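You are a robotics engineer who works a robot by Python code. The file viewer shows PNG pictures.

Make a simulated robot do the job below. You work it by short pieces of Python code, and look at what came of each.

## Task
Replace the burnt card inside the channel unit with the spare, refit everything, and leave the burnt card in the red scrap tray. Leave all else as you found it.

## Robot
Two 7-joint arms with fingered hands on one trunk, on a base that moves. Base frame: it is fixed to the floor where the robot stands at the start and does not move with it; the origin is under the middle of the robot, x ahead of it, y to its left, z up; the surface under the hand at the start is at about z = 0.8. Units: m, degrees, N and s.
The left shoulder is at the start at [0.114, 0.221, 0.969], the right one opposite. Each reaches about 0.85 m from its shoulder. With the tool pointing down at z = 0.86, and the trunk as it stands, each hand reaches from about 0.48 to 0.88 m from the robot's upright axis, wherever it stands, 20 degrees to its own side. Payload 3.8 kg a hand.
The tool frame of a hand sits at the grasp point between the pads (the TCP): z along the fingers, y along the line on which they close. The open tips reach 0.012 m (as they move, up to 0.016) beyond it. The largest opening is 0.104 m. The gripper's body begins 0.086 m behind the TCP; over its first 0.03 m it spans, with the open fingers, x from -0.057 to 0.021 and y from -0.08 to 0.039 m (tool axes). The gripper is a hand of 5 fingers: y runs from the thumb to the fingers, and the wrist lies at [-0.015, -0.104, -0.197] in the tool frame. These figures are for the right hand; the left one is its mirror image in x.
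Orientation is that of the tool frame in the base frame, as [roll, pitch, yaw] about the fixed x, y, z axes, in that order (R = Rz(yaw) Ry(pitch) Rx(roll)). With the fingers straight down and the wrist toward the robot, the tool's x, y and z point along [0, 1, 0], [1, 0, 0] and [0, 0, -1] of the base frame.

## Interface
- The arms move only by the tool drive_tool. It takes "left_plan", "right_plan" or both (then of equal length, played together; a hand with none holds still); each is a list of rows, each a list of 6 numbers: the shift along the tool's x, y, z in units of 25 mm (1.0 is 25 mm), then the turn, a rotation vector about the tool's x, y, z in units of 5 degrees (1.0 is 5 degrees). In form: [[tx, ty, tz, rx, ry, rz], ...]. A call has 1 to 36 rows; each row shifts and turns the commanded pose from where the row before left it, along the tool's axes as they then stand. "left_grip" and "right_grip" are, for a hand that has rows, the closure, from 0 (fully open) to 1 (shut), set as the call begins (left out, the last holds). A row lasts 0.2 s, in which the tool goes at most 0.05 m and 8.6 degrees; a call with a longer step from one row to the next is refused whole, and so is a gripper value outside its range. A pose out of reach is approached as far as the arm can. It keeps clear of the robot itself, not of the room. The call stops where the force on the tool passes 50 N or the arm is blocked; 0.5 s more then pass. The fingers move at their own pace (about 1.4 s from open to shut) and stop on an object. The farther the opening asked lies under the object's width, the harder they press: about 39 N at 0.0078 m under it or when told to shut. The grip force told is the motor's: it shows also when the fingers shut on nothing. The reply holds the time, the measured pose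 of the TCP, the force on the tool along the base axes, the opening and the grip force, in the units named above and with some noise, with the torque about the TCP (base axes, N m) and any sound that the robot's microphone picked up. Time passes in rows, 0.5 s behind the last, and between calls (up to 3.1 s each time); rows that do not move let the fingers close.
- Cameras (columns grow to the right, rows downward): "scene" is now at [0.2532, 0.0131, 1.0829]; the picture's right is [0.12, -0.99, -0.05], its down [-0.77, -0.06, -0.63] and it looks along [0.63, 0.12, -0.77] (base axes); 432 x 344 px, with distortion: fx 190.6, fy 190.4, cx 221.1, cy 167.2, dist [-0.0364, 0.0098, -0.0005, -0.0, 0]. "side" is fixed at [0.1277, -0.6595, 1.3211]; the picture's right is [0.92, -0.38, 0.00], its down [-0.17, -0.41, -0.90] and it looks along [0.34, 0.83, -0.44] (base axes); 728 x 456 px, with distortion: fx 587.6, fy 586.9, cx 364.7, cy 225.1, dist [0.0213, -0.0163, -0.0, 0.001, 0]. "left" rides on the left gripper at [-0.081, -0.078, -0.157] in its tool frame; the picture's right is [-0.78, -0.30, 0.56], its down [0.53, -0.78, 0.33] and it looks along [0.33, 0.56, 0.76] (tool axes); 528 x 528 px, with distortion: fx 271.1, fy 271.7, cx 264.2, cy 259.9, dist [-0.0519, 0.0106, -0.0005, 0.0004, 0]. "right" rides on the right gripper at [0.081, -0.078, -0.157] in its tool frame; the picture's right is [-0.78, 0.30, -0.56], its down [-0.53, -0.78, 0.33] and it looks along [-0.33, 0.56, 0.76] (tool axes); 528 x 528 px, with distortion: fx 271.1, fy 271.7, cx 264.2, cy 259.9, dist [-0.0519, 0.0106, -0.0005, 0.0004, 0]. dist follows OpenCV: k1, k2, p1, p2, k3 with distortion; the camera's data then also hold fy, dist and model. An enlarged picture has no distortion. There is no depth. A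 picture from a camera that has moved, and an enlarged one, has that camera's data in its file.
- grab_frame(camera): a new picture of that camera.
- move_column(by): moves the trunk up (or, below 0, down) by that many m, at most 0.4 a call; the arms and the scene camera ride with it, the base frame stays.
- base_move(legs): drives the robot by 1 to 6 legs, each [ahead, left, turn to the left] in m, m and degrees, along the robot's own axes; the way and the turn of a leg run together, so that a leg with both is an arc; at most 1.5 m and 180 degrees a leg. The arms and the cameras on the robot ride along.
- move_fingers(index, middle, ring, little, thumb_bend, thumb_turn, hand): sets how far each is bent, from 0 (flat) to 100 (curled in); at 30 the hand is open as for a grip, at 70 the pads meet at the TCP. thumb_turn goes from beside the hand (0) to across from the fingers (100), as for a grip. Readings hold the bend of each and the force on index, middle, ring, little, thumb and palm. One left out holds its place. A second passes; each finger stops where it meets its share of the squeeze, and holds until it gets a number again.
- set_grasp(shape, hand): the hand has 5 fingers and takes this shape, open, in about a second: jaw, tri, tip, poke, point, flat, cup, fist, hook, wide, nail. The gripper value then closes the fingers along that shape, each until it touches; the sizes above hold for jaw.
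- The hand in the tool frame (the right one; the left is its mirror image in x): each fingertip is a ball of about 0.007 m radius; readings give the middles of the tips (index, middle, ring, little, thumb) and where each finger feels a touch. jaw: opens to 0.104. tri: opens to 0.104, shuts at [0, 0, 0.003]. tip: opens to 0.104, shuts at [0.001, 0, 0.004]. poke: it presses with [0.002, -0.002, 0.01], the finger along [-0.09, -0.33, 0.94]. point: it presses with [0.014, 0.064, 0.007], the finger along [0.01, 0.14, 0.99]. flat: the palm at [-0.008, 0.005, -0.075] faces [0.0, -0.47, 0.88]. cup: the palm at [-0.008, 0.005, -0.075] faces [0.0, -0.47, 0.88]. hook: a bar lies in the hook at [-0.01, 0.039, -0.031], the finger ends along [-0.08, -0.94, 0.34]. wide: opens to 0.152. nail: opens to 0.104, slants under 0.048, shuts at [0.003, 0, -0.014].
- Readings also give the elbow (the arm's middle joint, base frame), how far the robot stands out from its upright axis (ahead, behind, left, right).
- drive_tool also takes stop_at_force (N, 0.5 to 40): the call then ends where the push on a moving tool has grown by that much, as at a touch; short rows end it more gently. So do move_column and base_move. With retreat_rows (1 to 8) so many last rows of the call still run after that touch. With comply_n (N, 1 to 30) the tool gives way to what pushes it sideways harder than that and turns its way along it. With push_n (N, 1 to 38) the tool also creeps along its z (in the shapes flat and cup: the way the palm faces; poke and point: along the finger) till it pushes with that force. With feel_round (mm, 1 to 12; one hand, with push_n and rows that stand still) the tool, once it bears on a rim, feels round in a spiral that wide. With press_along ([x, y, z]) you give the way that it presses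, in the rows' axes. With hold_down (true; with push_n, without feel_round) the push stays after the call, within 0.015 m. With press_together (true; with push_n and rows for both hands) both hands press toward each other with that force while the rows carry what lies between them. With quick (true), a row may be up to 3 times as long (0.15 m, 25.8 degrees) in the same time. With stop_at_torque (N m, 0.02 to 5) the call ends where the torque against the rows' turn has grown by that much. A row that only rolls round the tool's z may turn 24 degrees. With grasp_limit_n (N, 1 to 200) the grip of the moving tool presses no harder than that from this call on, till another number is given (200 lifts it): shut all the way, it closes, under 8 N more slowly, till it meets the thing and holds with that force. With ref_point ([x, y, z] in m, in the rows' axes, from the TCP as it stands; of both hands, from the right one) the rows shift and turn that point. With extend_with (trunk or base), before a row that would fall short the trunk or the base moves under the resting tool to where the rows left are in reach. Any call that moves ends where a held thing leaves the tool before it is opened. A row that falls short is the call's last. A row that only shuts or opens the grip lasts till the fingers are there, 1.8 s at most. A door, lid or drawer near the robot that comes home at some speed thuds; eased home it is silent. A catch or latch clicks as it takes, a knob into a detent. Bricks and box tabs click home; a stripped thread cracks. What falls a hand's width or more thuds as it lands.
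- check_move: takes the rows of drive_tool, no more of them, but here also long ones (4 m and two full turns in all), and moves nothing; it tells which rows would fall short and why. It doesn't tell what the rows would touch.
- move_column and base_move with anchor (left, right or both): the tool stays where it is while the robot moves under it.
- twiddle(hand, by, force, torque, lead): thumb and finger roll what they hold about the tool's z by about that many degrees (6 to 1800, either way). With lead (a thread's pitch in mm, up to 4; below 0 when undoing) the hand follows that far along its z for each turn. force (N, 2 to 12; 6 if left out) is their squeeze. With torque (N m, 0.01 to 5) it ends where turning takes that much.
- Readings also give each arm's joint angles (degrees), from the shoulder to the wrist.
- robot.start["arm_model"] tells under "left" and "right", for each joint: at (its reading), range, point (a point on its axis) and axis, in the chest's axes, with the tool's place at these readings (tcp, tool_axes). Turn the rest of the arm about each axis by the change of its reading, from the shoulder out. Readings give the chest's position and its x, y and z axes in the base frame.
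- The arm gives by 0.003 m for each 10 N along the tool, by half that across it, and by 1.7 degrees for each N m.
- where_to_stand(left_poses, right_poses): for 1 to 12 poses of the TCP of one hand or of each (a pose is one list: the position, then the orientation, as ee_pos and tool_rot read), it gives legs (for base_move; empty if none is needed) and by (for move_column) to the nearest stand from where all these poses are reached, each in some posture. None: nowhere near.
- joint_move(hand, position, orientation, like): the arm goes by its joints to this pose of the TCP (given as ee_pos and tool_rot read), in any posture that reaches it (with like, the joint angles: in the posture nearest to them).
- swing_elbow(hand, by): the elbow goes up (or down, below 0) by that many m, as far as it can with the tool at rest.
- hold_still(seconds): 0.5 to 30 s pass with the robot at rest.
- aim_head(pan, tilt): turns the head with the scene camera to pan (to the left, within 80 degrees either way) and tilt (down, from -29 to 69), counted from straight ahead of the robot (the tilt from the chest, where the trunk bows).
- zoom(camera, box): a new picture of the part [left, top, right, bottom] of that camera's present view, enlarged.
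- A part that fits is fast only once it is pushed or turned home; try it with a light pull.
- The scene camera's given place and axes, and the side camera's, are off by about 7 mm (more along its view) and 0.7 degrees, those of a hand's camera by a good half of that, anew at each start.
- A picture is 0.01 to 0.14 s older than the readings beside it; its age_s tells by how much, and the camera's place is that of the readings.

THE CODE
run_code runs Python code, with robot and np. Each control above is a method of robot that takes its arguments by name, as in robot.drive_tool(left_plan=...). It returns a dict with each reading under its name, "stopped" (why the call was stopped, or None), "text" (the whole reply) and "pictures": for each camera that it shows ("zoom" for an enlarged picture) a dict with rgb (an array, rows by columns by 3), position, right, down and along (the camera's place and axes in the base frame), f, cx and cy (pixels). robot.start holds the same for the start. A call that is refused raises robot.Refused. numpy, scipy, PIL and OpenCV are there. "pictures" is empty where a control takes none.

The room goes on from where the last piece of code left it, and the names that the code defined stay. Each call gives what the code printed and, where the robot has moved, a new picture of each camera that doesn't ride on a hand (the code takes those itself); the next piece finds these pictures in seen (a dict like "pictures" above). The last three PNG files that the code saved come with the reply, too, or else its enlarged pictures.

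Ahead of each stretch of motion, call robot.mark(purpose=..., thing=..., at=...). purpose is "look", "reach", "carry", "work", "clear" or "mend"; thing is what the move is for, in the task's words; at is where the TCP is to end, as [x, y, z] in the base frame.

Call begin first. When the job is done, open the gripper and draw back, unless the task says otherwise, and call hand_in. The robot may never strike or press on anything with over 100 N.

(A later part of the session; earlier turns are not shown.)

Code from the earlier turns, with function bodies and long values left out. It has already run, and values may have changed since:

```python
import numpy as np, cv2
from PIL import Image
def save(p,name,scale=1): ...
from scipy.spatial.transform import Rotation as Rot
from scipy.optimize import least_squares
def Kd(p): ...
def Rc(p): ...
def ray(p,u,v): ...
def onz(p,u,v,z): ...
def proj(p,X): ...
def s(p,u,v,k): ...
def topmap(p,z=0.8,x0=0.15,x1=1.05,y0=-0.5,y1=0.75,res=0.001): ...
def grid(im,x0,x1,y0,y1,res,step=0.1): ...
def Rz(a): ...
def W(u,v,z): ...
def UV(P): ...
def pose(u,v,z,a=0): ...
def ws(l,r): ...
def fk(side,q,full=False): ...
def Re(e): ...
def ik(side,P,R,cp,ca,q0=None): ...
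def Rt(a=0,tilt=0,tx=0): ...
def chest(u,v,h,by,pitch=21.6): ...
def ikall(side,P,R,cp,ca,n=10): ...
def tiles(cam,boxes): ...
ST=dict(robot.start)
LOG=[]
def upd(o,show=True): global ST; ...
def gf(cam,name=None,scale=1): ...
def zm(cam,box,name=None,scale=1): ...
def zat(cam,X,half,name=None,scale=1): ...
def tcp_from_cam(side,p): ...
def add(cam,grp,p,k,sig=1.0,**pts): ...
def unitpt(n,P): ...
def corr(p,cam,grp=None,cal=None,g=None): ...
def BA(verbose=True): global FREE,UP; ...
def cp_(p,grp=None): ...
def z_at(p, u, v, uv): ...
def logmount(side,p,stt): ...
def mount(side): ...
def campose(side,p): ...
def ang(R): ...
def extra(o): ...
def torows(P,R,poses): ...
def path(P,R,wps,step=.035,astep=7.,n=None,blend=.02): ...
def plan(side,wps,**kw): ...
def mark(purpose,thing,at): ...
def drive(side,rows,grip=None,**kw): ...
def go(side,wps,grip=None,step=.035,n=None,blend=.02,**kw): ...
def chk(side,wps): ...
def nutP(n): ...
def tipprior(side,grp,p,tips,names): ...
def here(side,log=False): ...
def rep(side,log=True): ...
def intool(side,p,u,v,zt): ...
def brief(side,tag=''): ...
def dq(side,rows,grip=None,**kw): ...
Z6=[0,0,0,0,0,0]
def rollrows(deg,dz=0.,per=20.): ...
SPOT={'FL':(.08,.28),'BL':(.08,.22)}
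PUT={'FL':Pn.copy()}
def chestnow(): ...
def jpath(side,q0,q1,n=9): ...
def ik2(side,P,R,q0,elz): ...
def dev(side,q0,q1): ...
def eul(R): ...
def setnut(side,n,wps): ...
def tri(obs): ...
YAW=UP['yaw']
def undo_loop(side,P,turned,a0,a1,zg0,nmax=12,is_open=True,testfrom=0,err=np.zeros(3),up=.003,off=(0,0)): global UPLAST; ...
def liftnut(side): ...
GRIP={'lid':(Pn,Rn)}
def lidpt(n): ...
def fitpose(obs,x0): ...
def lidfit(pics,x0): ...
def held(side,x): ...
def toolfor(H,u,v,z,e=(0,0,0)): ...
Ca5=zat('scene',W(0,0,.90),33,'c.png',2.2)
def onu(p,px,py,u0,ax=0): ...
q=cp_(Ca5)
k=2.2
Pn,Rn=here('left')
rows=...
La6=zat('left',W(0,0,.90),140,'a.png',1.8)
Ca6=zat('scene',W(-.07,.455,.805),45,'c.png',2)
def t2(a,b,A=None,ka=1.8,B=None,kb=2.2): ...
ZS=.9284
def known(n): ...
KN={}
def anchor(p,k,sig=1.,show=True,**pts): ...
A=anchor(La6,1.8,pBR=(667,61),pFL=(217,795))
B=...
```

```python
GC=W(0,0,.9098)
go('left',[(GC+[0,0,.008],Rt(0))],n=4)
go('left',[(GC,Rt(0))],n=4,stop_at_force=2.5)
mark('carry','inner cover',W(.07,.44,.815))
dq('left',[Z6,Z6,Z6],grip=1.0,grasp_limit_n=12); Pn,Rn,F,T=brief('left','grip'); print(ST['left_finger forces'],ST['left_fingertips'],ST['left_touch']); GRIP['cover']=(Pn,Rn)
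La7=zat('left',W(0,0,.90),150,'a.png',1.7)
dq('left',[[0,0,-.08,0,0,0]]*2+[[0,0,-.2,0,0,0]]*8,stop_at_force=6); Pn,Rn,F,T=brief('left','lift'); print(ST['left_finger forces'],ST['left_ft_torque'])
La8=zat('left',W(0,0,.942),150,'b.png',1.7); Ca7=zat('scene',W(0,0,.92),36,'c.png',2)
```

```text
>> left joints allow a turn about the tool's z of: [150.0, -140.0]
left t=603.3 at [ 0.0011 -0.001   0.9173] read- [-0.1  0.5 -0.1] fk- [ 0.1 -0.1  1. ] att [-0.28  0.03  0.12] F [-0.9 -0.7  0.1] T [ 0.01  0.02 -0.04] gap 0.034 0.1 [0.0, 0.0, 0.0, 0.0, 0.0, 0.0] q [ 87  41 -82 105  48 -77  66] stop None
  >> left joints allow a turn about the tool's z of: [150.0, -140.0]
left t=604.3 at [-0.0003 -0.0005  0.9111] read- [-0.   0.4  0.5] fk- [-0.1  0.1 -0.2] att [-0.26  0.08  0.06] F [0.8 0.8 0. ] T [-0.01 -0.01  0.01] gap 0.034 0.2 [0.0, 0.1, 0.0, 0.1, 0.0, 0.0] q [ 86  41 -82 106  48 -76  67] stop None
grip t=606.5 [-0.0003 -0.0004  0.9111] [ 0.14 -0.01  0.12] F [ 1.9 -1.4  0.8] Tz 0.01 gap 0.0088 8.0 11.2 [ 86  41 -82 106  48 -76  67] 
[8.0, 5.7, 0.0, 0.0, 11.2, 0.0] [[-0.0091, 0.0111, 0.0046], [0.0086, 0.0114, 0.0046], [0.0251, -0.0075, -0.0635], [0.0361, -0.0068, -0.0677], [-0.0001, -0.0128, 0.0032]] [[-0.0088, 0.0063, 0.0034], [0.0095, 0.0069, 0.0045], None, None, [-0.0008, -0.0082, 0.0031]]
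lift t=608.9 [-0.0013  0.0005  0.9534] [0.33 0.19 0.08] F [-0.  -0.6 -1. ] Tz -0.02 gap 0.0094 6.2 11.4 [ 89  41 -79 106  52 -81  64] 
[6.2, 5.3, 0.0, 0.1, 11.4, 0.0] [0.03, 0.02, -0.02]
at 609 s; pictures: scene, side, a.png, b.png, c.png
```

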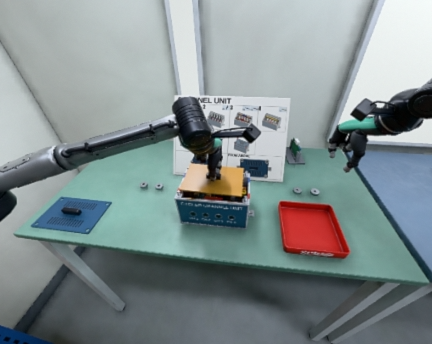

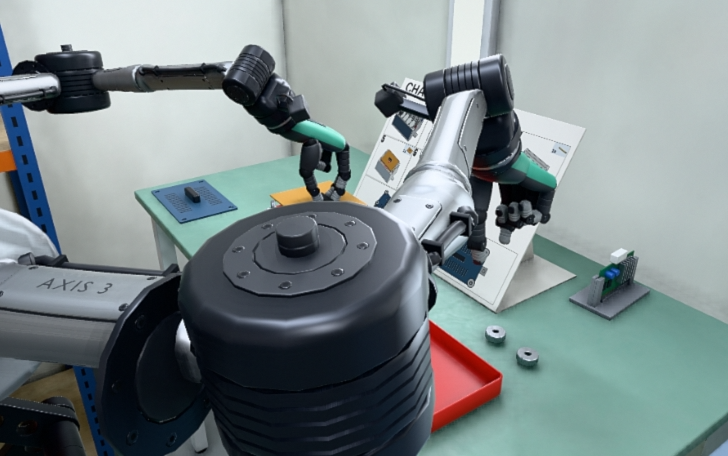

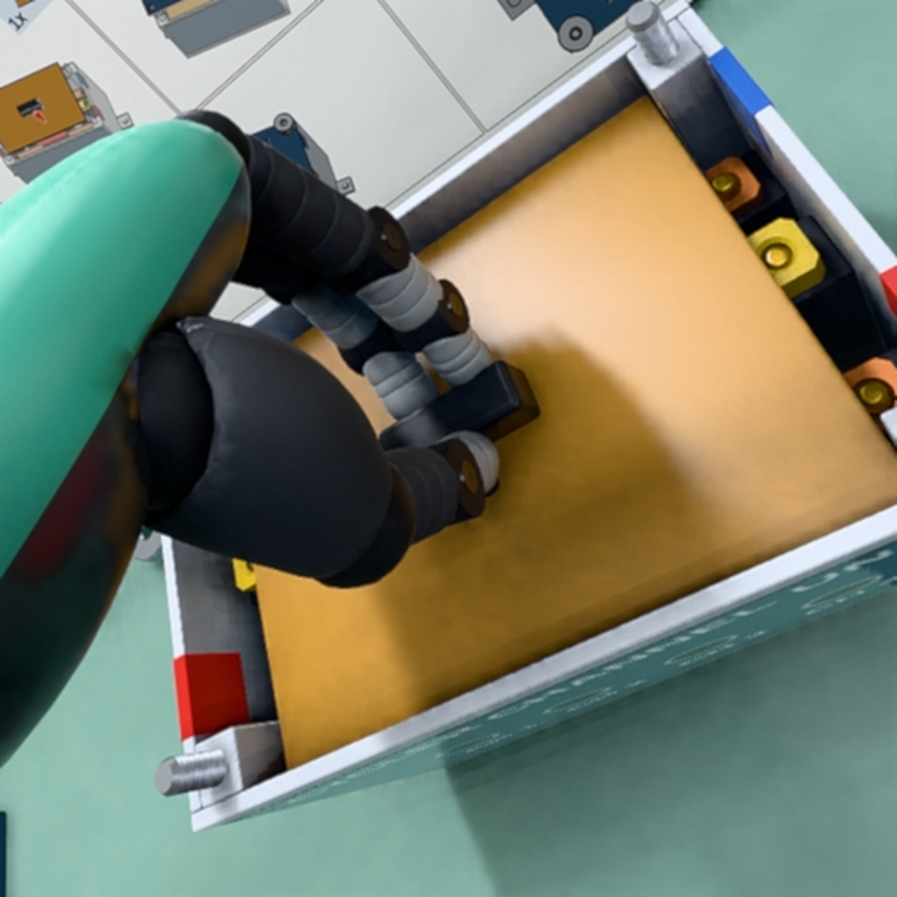

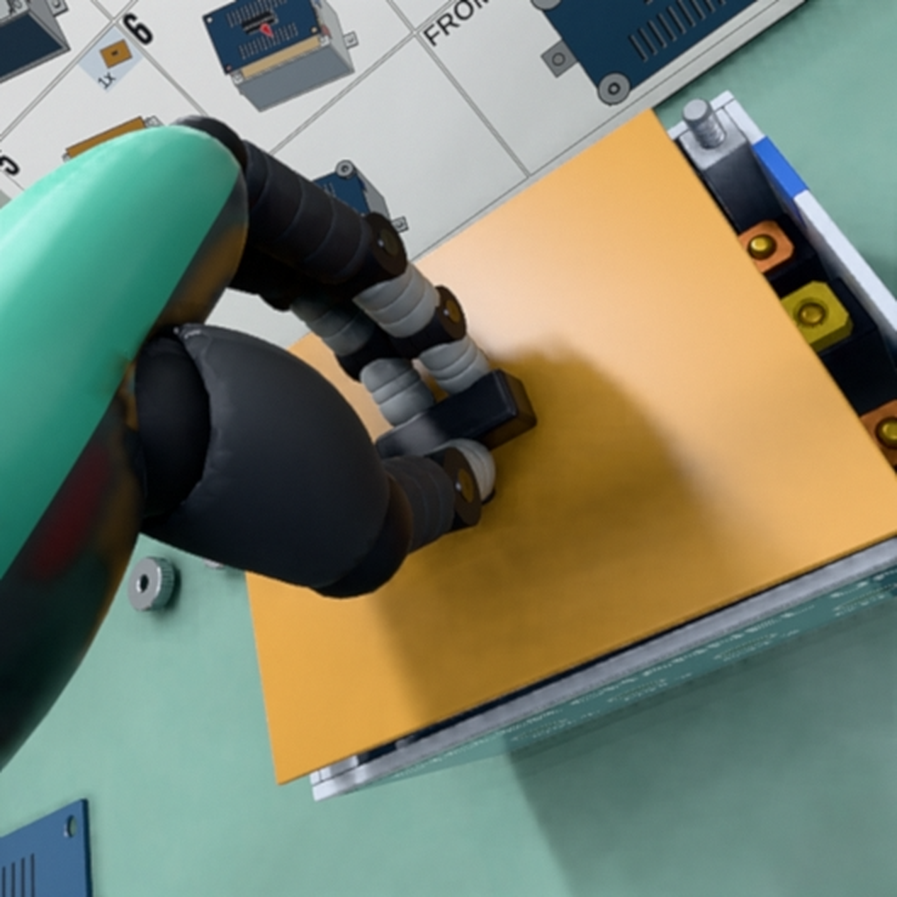

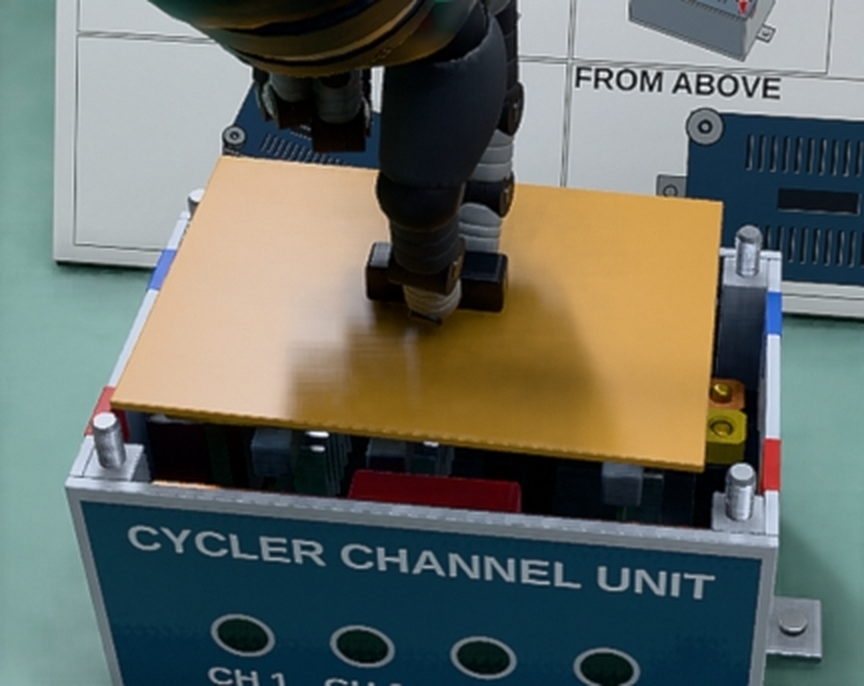

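```python
B=anchor(Ca7,2,pBR=(749,232),pFL=(105,421),pFR=(741,472),ch1=(243,635),ch2=(362,646),ch3=(483,657),tabR=(792,622))
A=anchor(La8,1.7,pBR=(696,110))
cc=[(B,2,(1,1),222,156),(B,2,(1,-1),722,203),(B,2,(-1,-1),704,466),(B,2,(-1,1),111,403),(A,1.7,(1,-1),653,108),(A,1.7,(-1,1),277,783)]
best=least_squares(lambda x: np.concatenate([proj(p,W(*x[:3])+Rz(YAW)@Re(x[3:6])@[sg[0]*x[6],sg[1]*x[7],0])[0]-((np.array([a,b])+.5)/k-.5) for p,k,sg,a,b in cc]),[0,0,.94,0,0,0,.057,.08],x_scale=[.001]*3+[1]*3+[.001]*2)
print(best.x,best.fun.std()); CU,CV=best.x[6:8]
H=held('left',best.x[:6]); print(H[0])
SPOT['cover']=(.066,.428); u,v=SPOT['cover']
wps=[toolfor(H,0,.005,.96),toolfor(H,.04,.26,.955),toolfor(H,u,v,.89),toolfor(H,u,v,.816)]
chk('left',wps)
mark('carry','inner cover',toolfor(H,u,v,.8025)[0])
go('left',wps,blend=.03,step=.033)
dq('left',[[0,0,.16,0,0,0]]*2+[[0,0,.07,0,0,0]]*7,stop_at_force=3); Pn,Rn,F,T=brief('left','touch'); PUT['cover']=(Pn,Rn)
La9=zat('left',W(u,v,.805),150,'a.png',1.5); Ca8=zat('scene',W(0,0,.89),33,'c.png',2.3)
```

```text
anchor before [ 0.1  0.8 -0.3  0.3  0.4  0.3 -0.2  0.2 -0.1  0.2 -0.1  0.3  0.3 -1. ] after [ 0.1  0.7 -0.3  0.1  0.3  0.2 -0.2 -0.  -0.1  0.  -0.1  0.1  0.3 -1.1] [-0.2 -0.1 -0. ] [-0.01 -0.01  0.01]
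anchor before [-0.1 -0.2] after [-0. -0.] [ 0. -0.  0.] [ 0. -0. -0.]
[-0.0032  0.0012  0.9415  1.4938  0.8626 -0.9032  0.0568  0.08  ] 0.6546773210876929
[ 0.0006 -0.0019  0.0119]
every row is in reach
left fingertips at the last pose, as now bent (base frame): [[0.384, 0.57, 0.824], [0.381, 0.587, 0.824], [0.36, 0.601, 0.892], [0.357, 0.611, 0.898], [0.358, 0.573, 0.825]]
  >> left joints allow a turn about the tool's z of: [130.0, -140.0] | stopped in row 7 (left hand): the held thing left the tool; the commanded pose is now the measured one
left t=610.6 at [0.0211 0.1208 0.9715] read- [0.3 0.2 0.1] fk- [ 0.5 -0.6  0.7] att [-1.18 -0.53  0.94] F [-0.1 -0.8  0.7] T [0.03 0.   0.02] gap 0.0 2.9 [0.0, 0.1, 0.0, 0.0, 0.1, 0.0] q [ 88  57 -74 104  59 -72  50] stop stopped in row 7 (left hand): the held thing left the tool; the commanded pose is now the measured one
touch t=613.0 [0.0206 0.1219 0.95  ] [-1.4  -0.57  0.85] F [-0.8  0.5 -0.3] Tz 0.03 gap 0.0 0.0 0.0 [ 86  57 -75 104  57 -70  51]
at 613 s; pictures: scene, side, a.png, c.png
```

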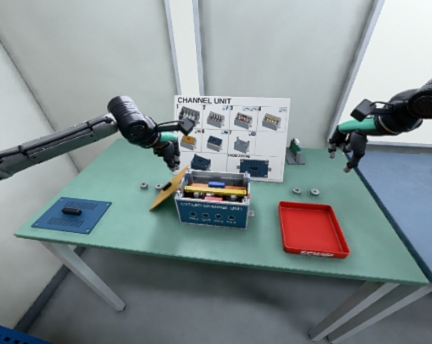

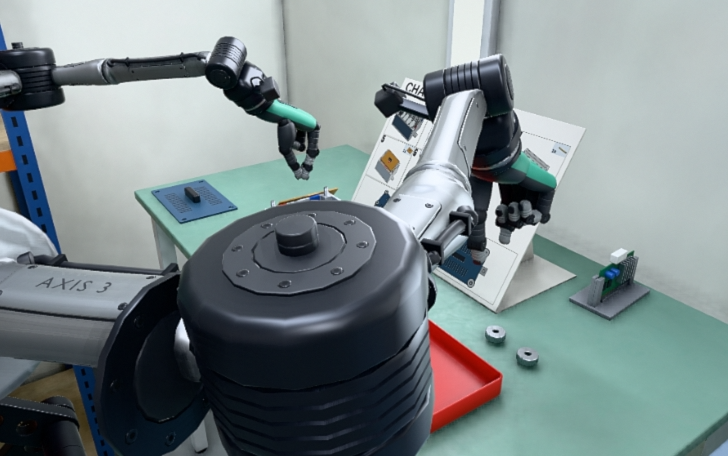

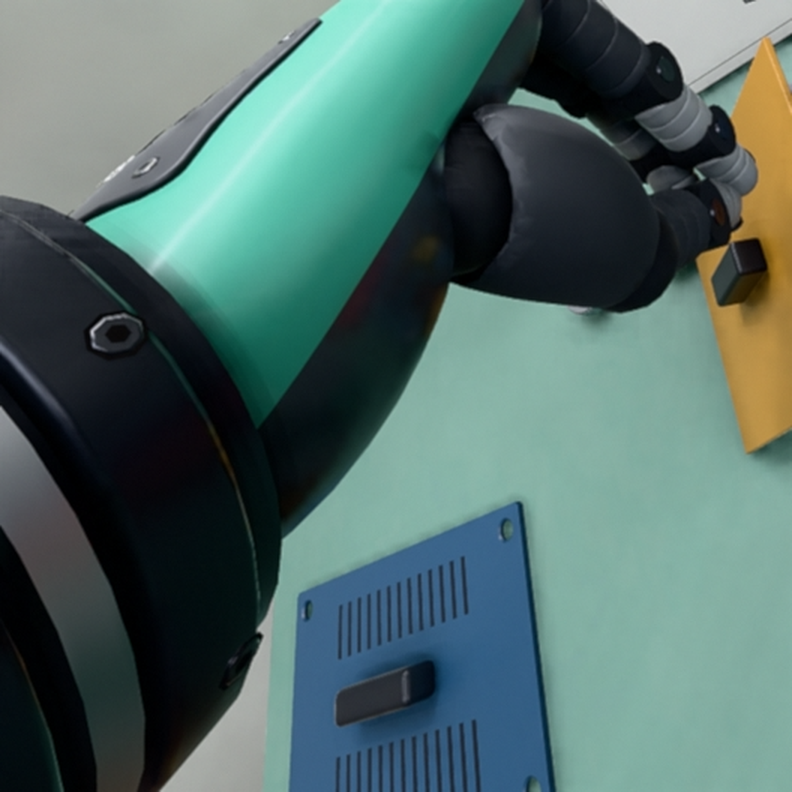

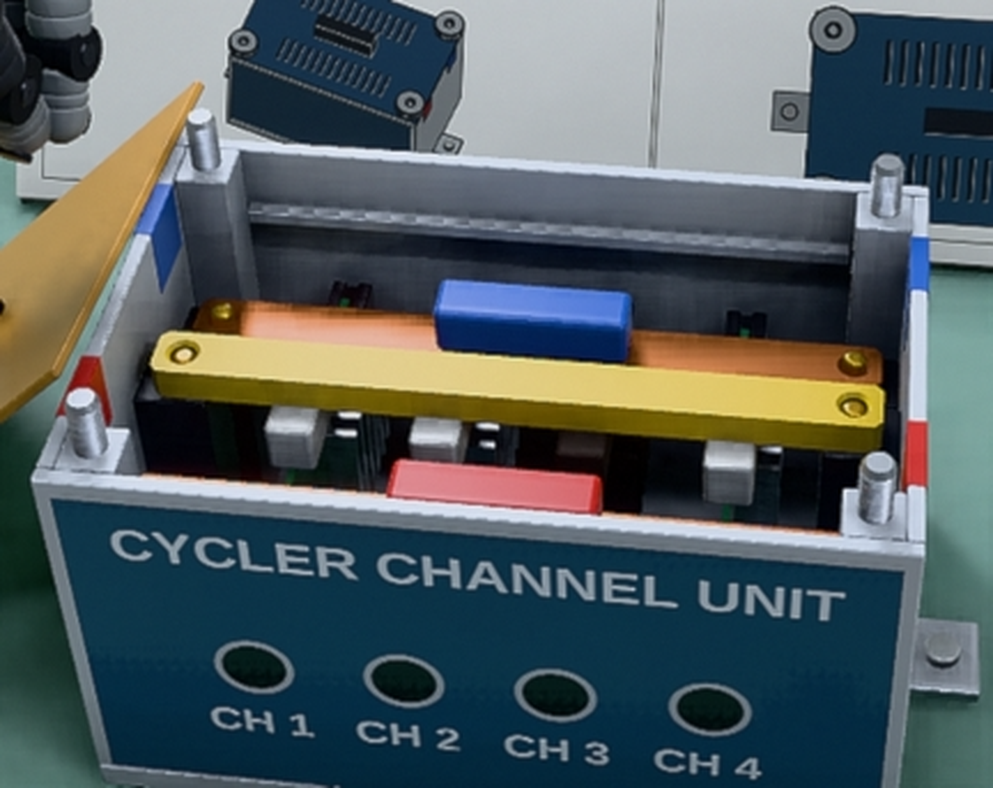

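```python
print(LOG[-2]['text'][-700:])
Lm=gf('left'); Lm1=zat('left',W(.02,.15,.865),130,'a.png',1.8); Cm=zat('scene',W(.03,.18,.85),36,'b.png',2.3); save(Lm,'c.png',1.6)
```

```text
.0287, 0.004], [-0.0086, -0.0045, -0.0466], [-0.0249, -0.0083, -0.0564], [-0.0365, -0.0081, -0.0617], [-0.0002, -0.0306, 0.0026]]
right_joint angles: [105.2, 58.3, -90.9, 99.0, -103.0, 61.6, -150.1]
right_elbow: [0.1859, -0.4663, 1.1663]
left joints allow a turn about the tool's z of: [130.0, -140.0]
trunk travel left (down, up): [-0.225, 0.232]
robot x, y, heading: [-0.1363, -0.0652, 12.5]
stands out: [0.643, 0.37, 0.522, 0.523]
chest position: [-0.1234, -0.0706, 1.1522]
chest axes: [[0.9668, 0.2124, -0.1419], [-0.2143, 0.9768, 0.0016], [0.1389, 0.0289, 0.9899]]
head pan, tilt: [7.6, 29.1]
stopped in row 7 (left hand): the held thing left the tool; the commanded pose is now the measured one
at 613 s; pictures: a.png, b.png, c.png
```

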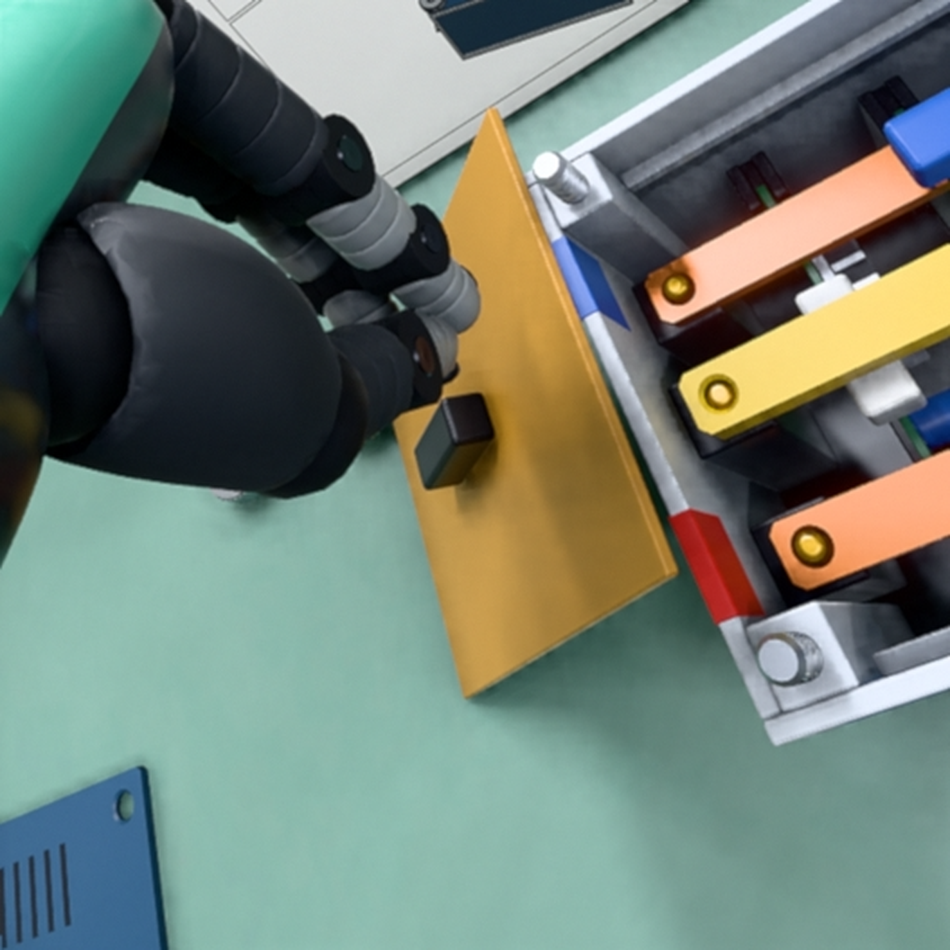

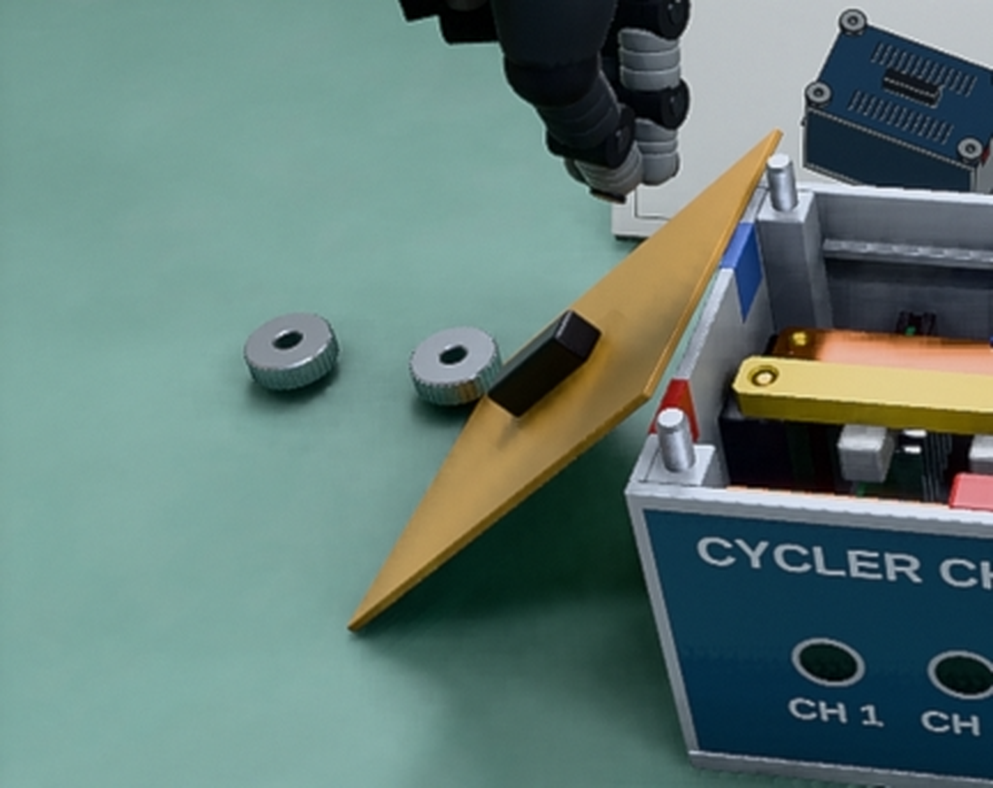

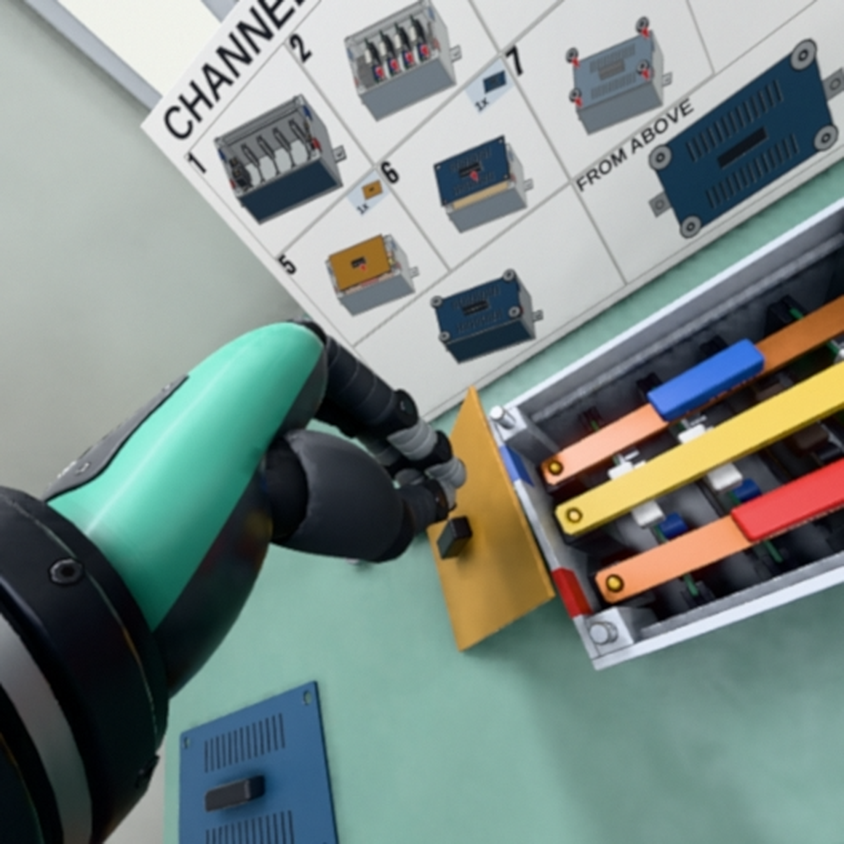

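```python
A=anchor(Lm1,1.8,pBL=(549,167),pFL=(778,657))
B=anchor(Cm,2.3,pBL=(778,161),pFL=(671,419),ch1=(828,662))
def covpt(a,b,h=0): return np.array([a*CU,b*CV,h])
obs=[(A,1.8,covpt(1,-1),491,109),(A,1.8,covpt(-1,-1),671,573),(A,1.8,covpt(-1,1),465,695),(A,1.8,covpt(1,1),394,425),(B,2.3,covpt(1,-1),775,129),(B,2.3,covpt(-1,-1),645,396),(B,2.3,covpt(-1,1),349,628)]
xc,e=fitpose(obs,[.03,.15,.865,-50,0,0]); print(xc,e)
Ro=Rz(YAW)@Re(xc[3:]); Oc=W(*xc[:3])
for a in (1,-1):
    for b in (1,-1): print(a,b,UV(Oc+Ro@covpt(a,b)))
def overlay(p,k,pts,name,lines=()):
    im=np.array(Image.fromarray(p['rgb']).resize((int(p['rgb'].shape[1]*k),int(p['rgb'].shape[0]*k)),Image.LANCZOS))
    uv=(proj(p,np.array(pts))+.5)*k-.5
    for a,b in lines: cv2.line(im,tuple(np.round(uv[a]*8).astype(int)),tuple(np.round(uv[b]*8).astype(int)),(0,255,0),1,cv2.LINE_AA,3)
    for x in uv: cv2.circle(im,tuple(np.round(x*8).astype(int)),16,(255,0,255),-1,cv2.LINE_AA,3)
    save(im,name)
def boxpts(O,R,lo,hi): return [O+R@np.array([x,y,z]) for z in(lo[2],hi[2]) for x,y in((lo[0],lo[1]),(hi[0],lo[1]),(hi[0],hi[1]),(lo[0],hi[1]))]
BL_=[(0,1),(1,2),(2,3),(3,0),(4,5),(5,6),(6,7),(7,4),(0,4),(1,5),(2,6),(3,7)]
hb=boxpts(Oc,Ro,(-.006,-.02,0),(.006,.02,.012))
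overlay(A,1.8,hb,'a.png',BL_); overlay(B,2.3,hb,'b.png',BL_)
print('nuts',UV(onz(B,453/2.3,354/2.3,.8153)),UV(onz(B,288/2.3,339/2.3,.8153)))
for l in LOG[-5:-1]: print(l['clock'],l['left_fingertips'],l.get('left_touch'),l['left_finger_force'])
```

```text
anchor before [-3.8 -2.9 -5.7 -6.5] after [-0.2  0.2 -0.1 -0.4] [1.4 0.9 0.1] [ 0.07 -0.1   0.01]
anchor before [ 0.4  0.8 -0.1 -0.   0.2  0.4] after [ 0.2  0.4 -0.2 -0.4  0.1  0. ] [ 0.  0. -0.] [-0.01  0.02 -0.01]
[  0.0251   0.1574   0.8584 -45.373    1.6074  -1.3879] 6.74
1 1 [0.0817 0.2123 0.7998]
1 -1 [0.0822 0.0998 0.9137]
-1 1 [-0.0319  0.2151  0.803 ]
-1 -1 [-0.0314  0.1026  0.9169]
nuts [0.0778 0.2208 0.8153] [0.0789 0.2794 0.8153]
604.3 [[-0.0097, 0.022, 0.0043], [0.0077, 0.0235, 0.0029], [0.0252, -0.0071, -0.0551], [0.0374, -0.0087, -0.0622], [0.0016, -0.0258, 0.002]] None 0.2
606.5 [[-0.0091, 0.0111, 0.0046], [0.0086, 0.0114, 0.0046], [0.0251, -0.0075, -0.0635], [0.0361, -0.0068, -0.0677], [-0.0001, -0.0128, 0.0032]] [[-0.0088, 0.0063, 0.0034], [0.0095, 0.0069, 0.0045], None, None, [-0.0008, -0.0082, 0.0031]] 12.5
608.9 [[-0.0089, 0.0104, 0.004], [0.0086, 0.0114, 0.0046], [0.0251, -0.0049, -0.0647], [0.0363, -0.0059, -0.0709], [0.0004, -0.0142, 0.0033]] [[-0.0091, 0.0053, 0.0042], [0.0091, 0.0057, 0.0044], None, None, [-0.0005, -0.0085, 0.0033]] 12.1
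610.6 [[-0.0098, 0.0048, 0.0041], [0.0089, 0.0045, 0.0043], [0.0252, -0.0066, -0.0558], [0.0359, -0.0082, -0.0618], [0.0001, -0.0075, 0.0026]] None 2.9
at 613 s; pictures: a.png, b.png
```

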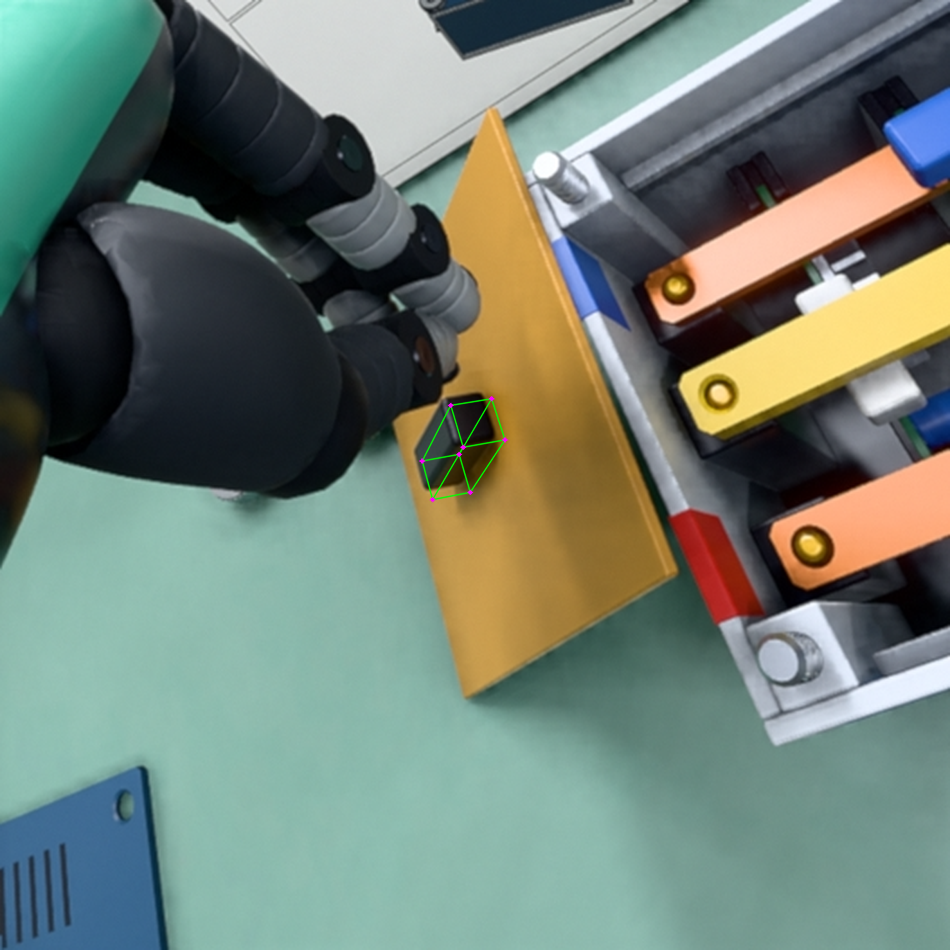

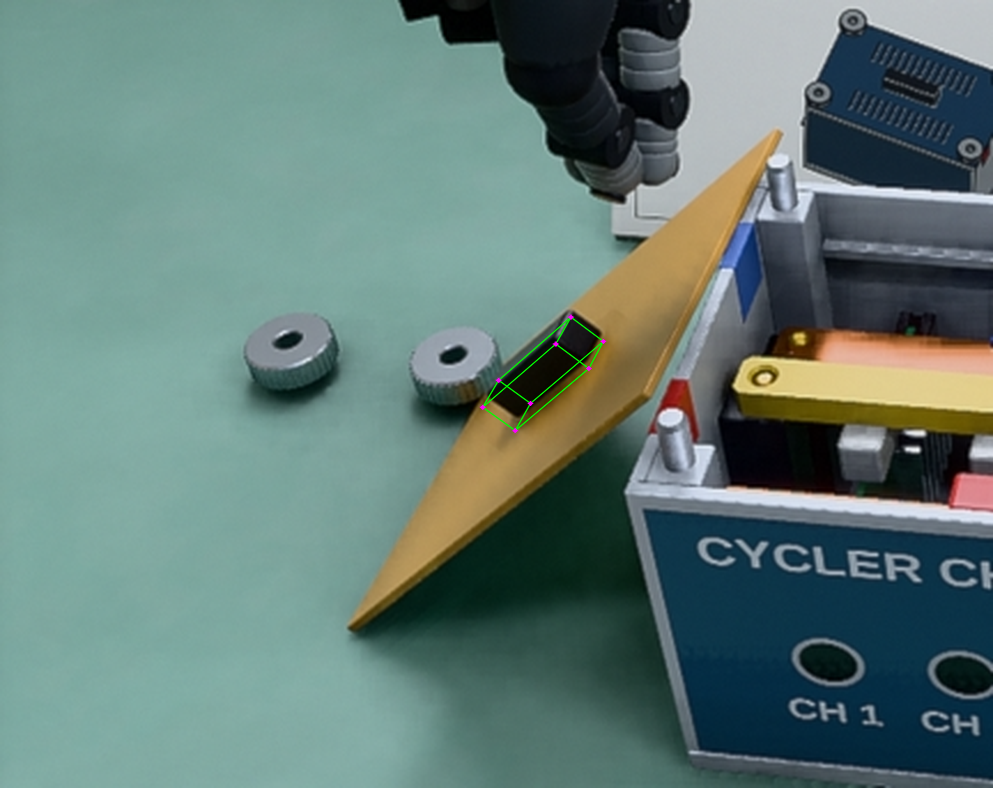

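```python
obs=[(A,1.8,covpt(1,-1),491,109),(A,1.8,covpt(-1,-1),671,573),(A,1.8,covpt(-1,1),465,695),(B,2.3,covpt(1,-1),775,129),(B,2.3,covpt(-1,-1),645,396),(B,2.3,covpt(-1,1),349,628)]
xc,e=fitpose(obs,[.03,.15,.865,-50,0,0]); print(xc,e)
Ro=Rz(YAW)@Re(xc[3:]); Oc=W(*xc[:3])
for a in (1,-1):
    for b in (1,-1): print(a,b,UV(Oc+Ro@covpt(a,b)))
A2=zat('left',Oc,44); A2=corr(A2,'left'); A2.update({k:A[k] for k in('position','right','down','along')})
hb=boxpts(Oc,Ro,(-.006,-.02,0),(.006,.02,.012))+boxpts(Oc,Ro,(-CU,-CV,-.002),(CU,CV,0))
L2_=BL_+[(a+8,b+8) for a,b in BL_]
overlay(A2,1.6,hb,'a.png',L2_); overlay(B,2.3,hb,'b.png',L2_)
```

```text
[  0.0277   0.1569   0.8595 -45.303   -0.584   -2.409 ] 0.46
1 1 [0.0874 0.2107 0.8031]
1 -1 [0.0815 0.0983 0.9169]
-1 1 [-0.0262  0.2155  0.802 ]
-1 -1 [-0.032   0.1031  0.9158]
at 613 s; pictures: a.png, b.png
```

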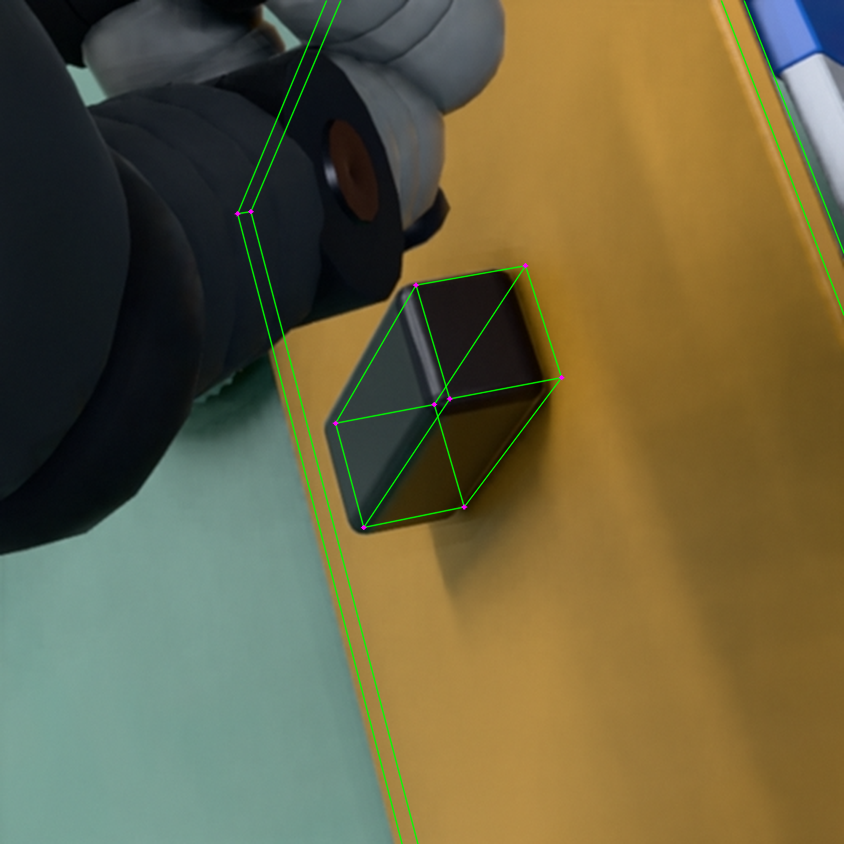

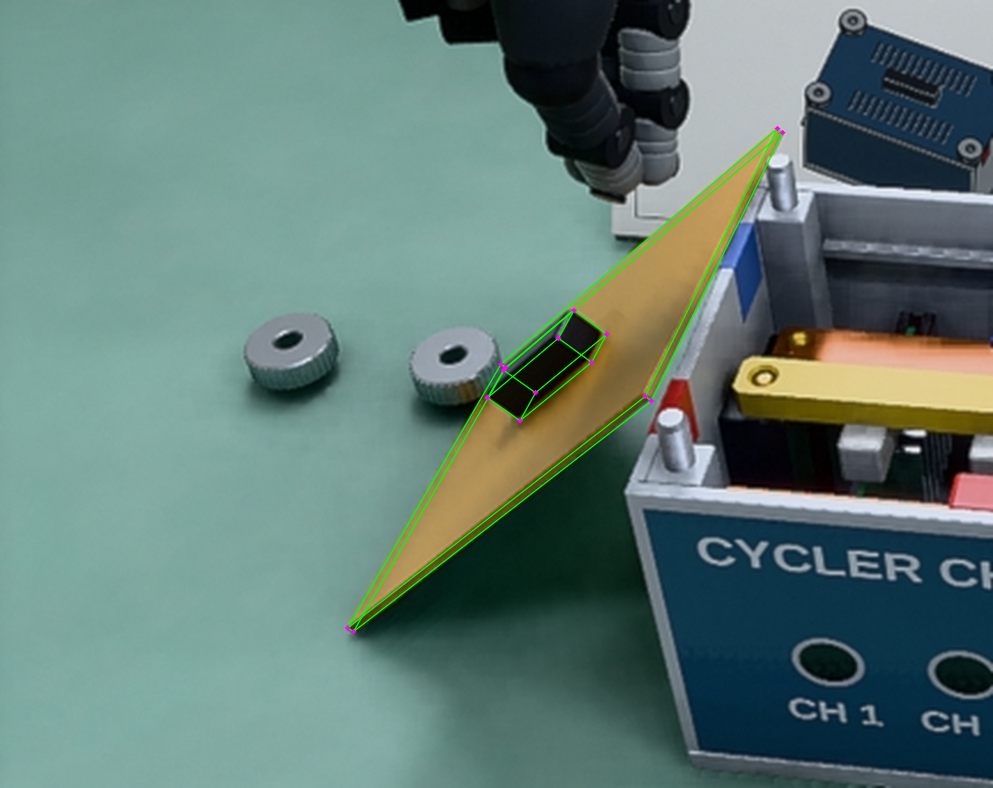

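```python
def ok():
    if ST['stopped']: raise RuntimeError('stopped: '+str(ST['stopped']))
nrm=Ro[:,2]; Oc2=Oc+.0008*nrm
Rg=Ro@Re([180,0,90])@Re([-3,0,0])
Pg=Oc2+nrm*.0102
wps=[(W(.024,.165,.935),Rot.from_matrix([here('left')[1],Rg]).mean().as_matrix()),(Pg+nrm*.04,Rg),(Pg+nrm*.018,Rg)]
chk('left',wps+[(Pg,Rg)])
mark('mend','inner cover',Pg)
go('left',wps,grip=0.73,step=.025,blend=.015); ok()
print(ST['left_fingertips'])
Ln=zat('left',Oc,130,'a.png',1.8); Cn=zat('scene',W(.03,.16,.86),30,'b.png',2.3)
```

```text
every row is in reach
left fingertips at the last pose, as now bent (base frame): [[0.392, 0.304, 0.871], [0.389, 0.316, 0.859], [0.369, 0.373, 0.895], [0.366, 0.384, 0.89], [0.384, 0.309, 0.866]]
  >> left joints allow a turn about the tool's z of: [70.0, -130.0]
left t=615.2 at [0.0294 0.1776 0.8801] read- [ 0.1 -0.4  0.8] fk- [ 0.6 -0.2  0.3] att [-45.54  -2.82  -0.22] F [ 0.8 -0.2  0.6] T [-0.03  0.03  0.  ] gap 0.0279 0.0 [0.0, 0.1, 0.0, 0.0, 0.0, 0.0] q [ 60  67 -65  84 124 -33   0] stop None
[[-0.0081, 0.0197, 0.0046], [0.0091, 0.0198, 0.0041], [0.0254, -0.0069, -0.0553], [0.0363, -0.0083, -0.0615], [0.0006, -0.0213, 0.0027]]
at 615 s; pictures: scene, side, a.png, b.png
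```

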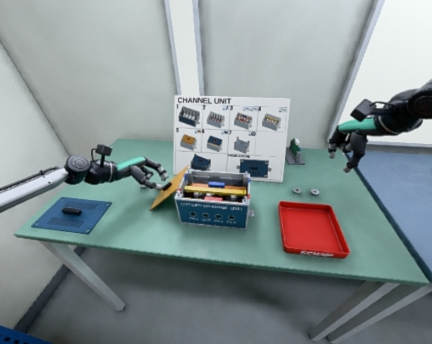

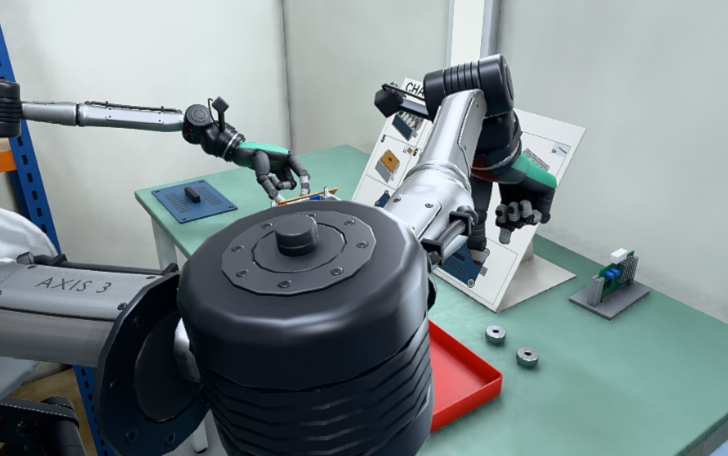

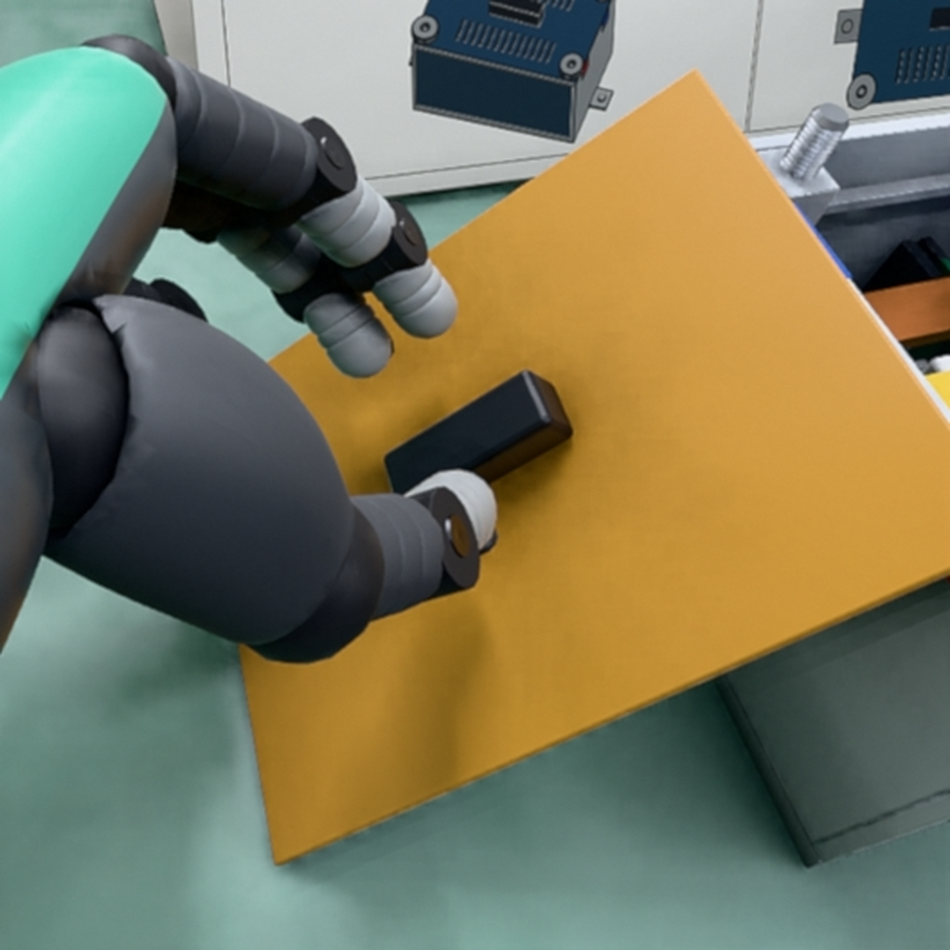

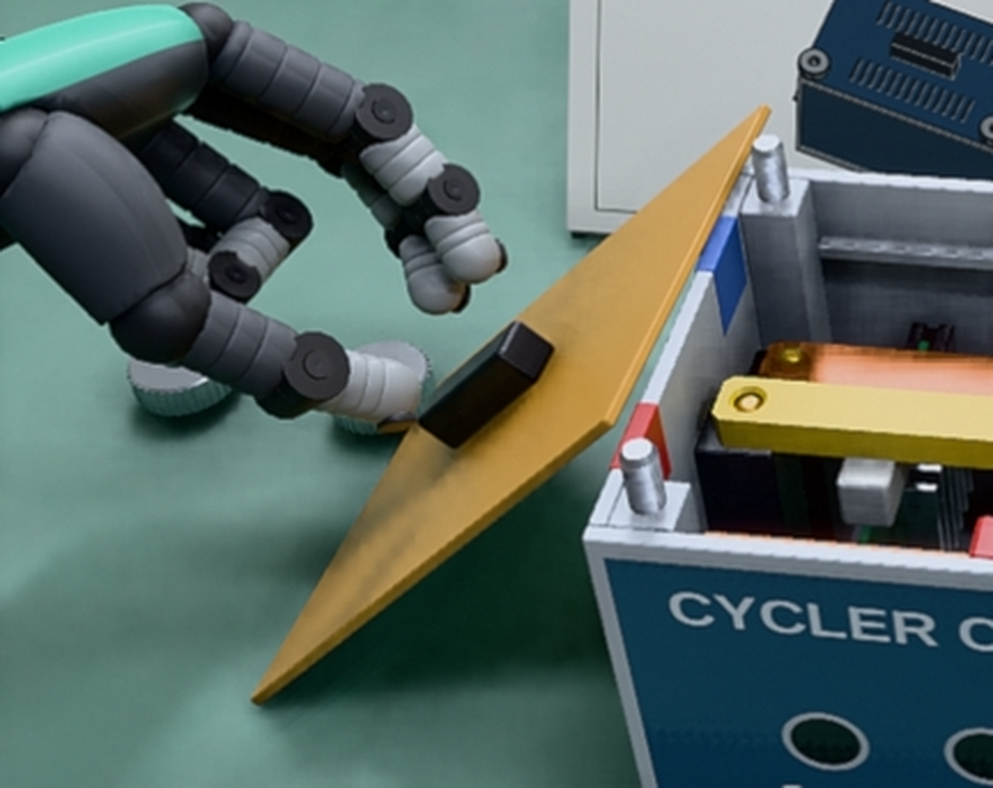

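```python
print([intool('left',Ln,a/1.8,b/1.8,.0163) for a,b in((527,371),(385,459),(551,418))])
go('left',[(Pg,Rg)],n=9,stop_at_force=1.8)
print(ST.get('left_touch'))
Ln2=zat('left',Oc,60,'a.png',1.5); Cn=zat('scene',W(.03,.16,.86),29,'b.png',2.3)
```

```text
[array([-0.0187,  0.0024,  0.0163]), array([0.0197, 0.0016, 0.0163]), array([-0.0194, -0.0091,  0.0163])]
  >> left joints allow a turn about the tool's z of: [70.0, -140.0] | stopped in row 9 (left hand): the force on the tool changed by as much as was asked; the commanded pose now lies on the row's line, as far along as the tool got
left t=617.6 at [0.0281 0.1653 0.8685] read- [-0.3 -1.2  1. ] fk- [0.1 0.  0.5] att [-45.21  -2.71  -0.16] F [-0.6  0.5  0.4] T [0.01 0.01 0.02] gap 0.0279 0.1 [0.1, 0.1, 0.0, 0.0, 0.0, 0.0] q [ 60  66 -66  85 122 -31   1] stop stopped in row 9 (left hand): the force on the tool changed by as much as was asked; the commanded pose now lies on the row's line, as far along as the tool got
[[-0.0091, 0.0053, 0.0042], [0.0091, 0.0057, 0.0044], None, None, [-0.0005, -0.0085, 0.0033]]
at 618 s; pictures: scene, side, a.png, b.png
```

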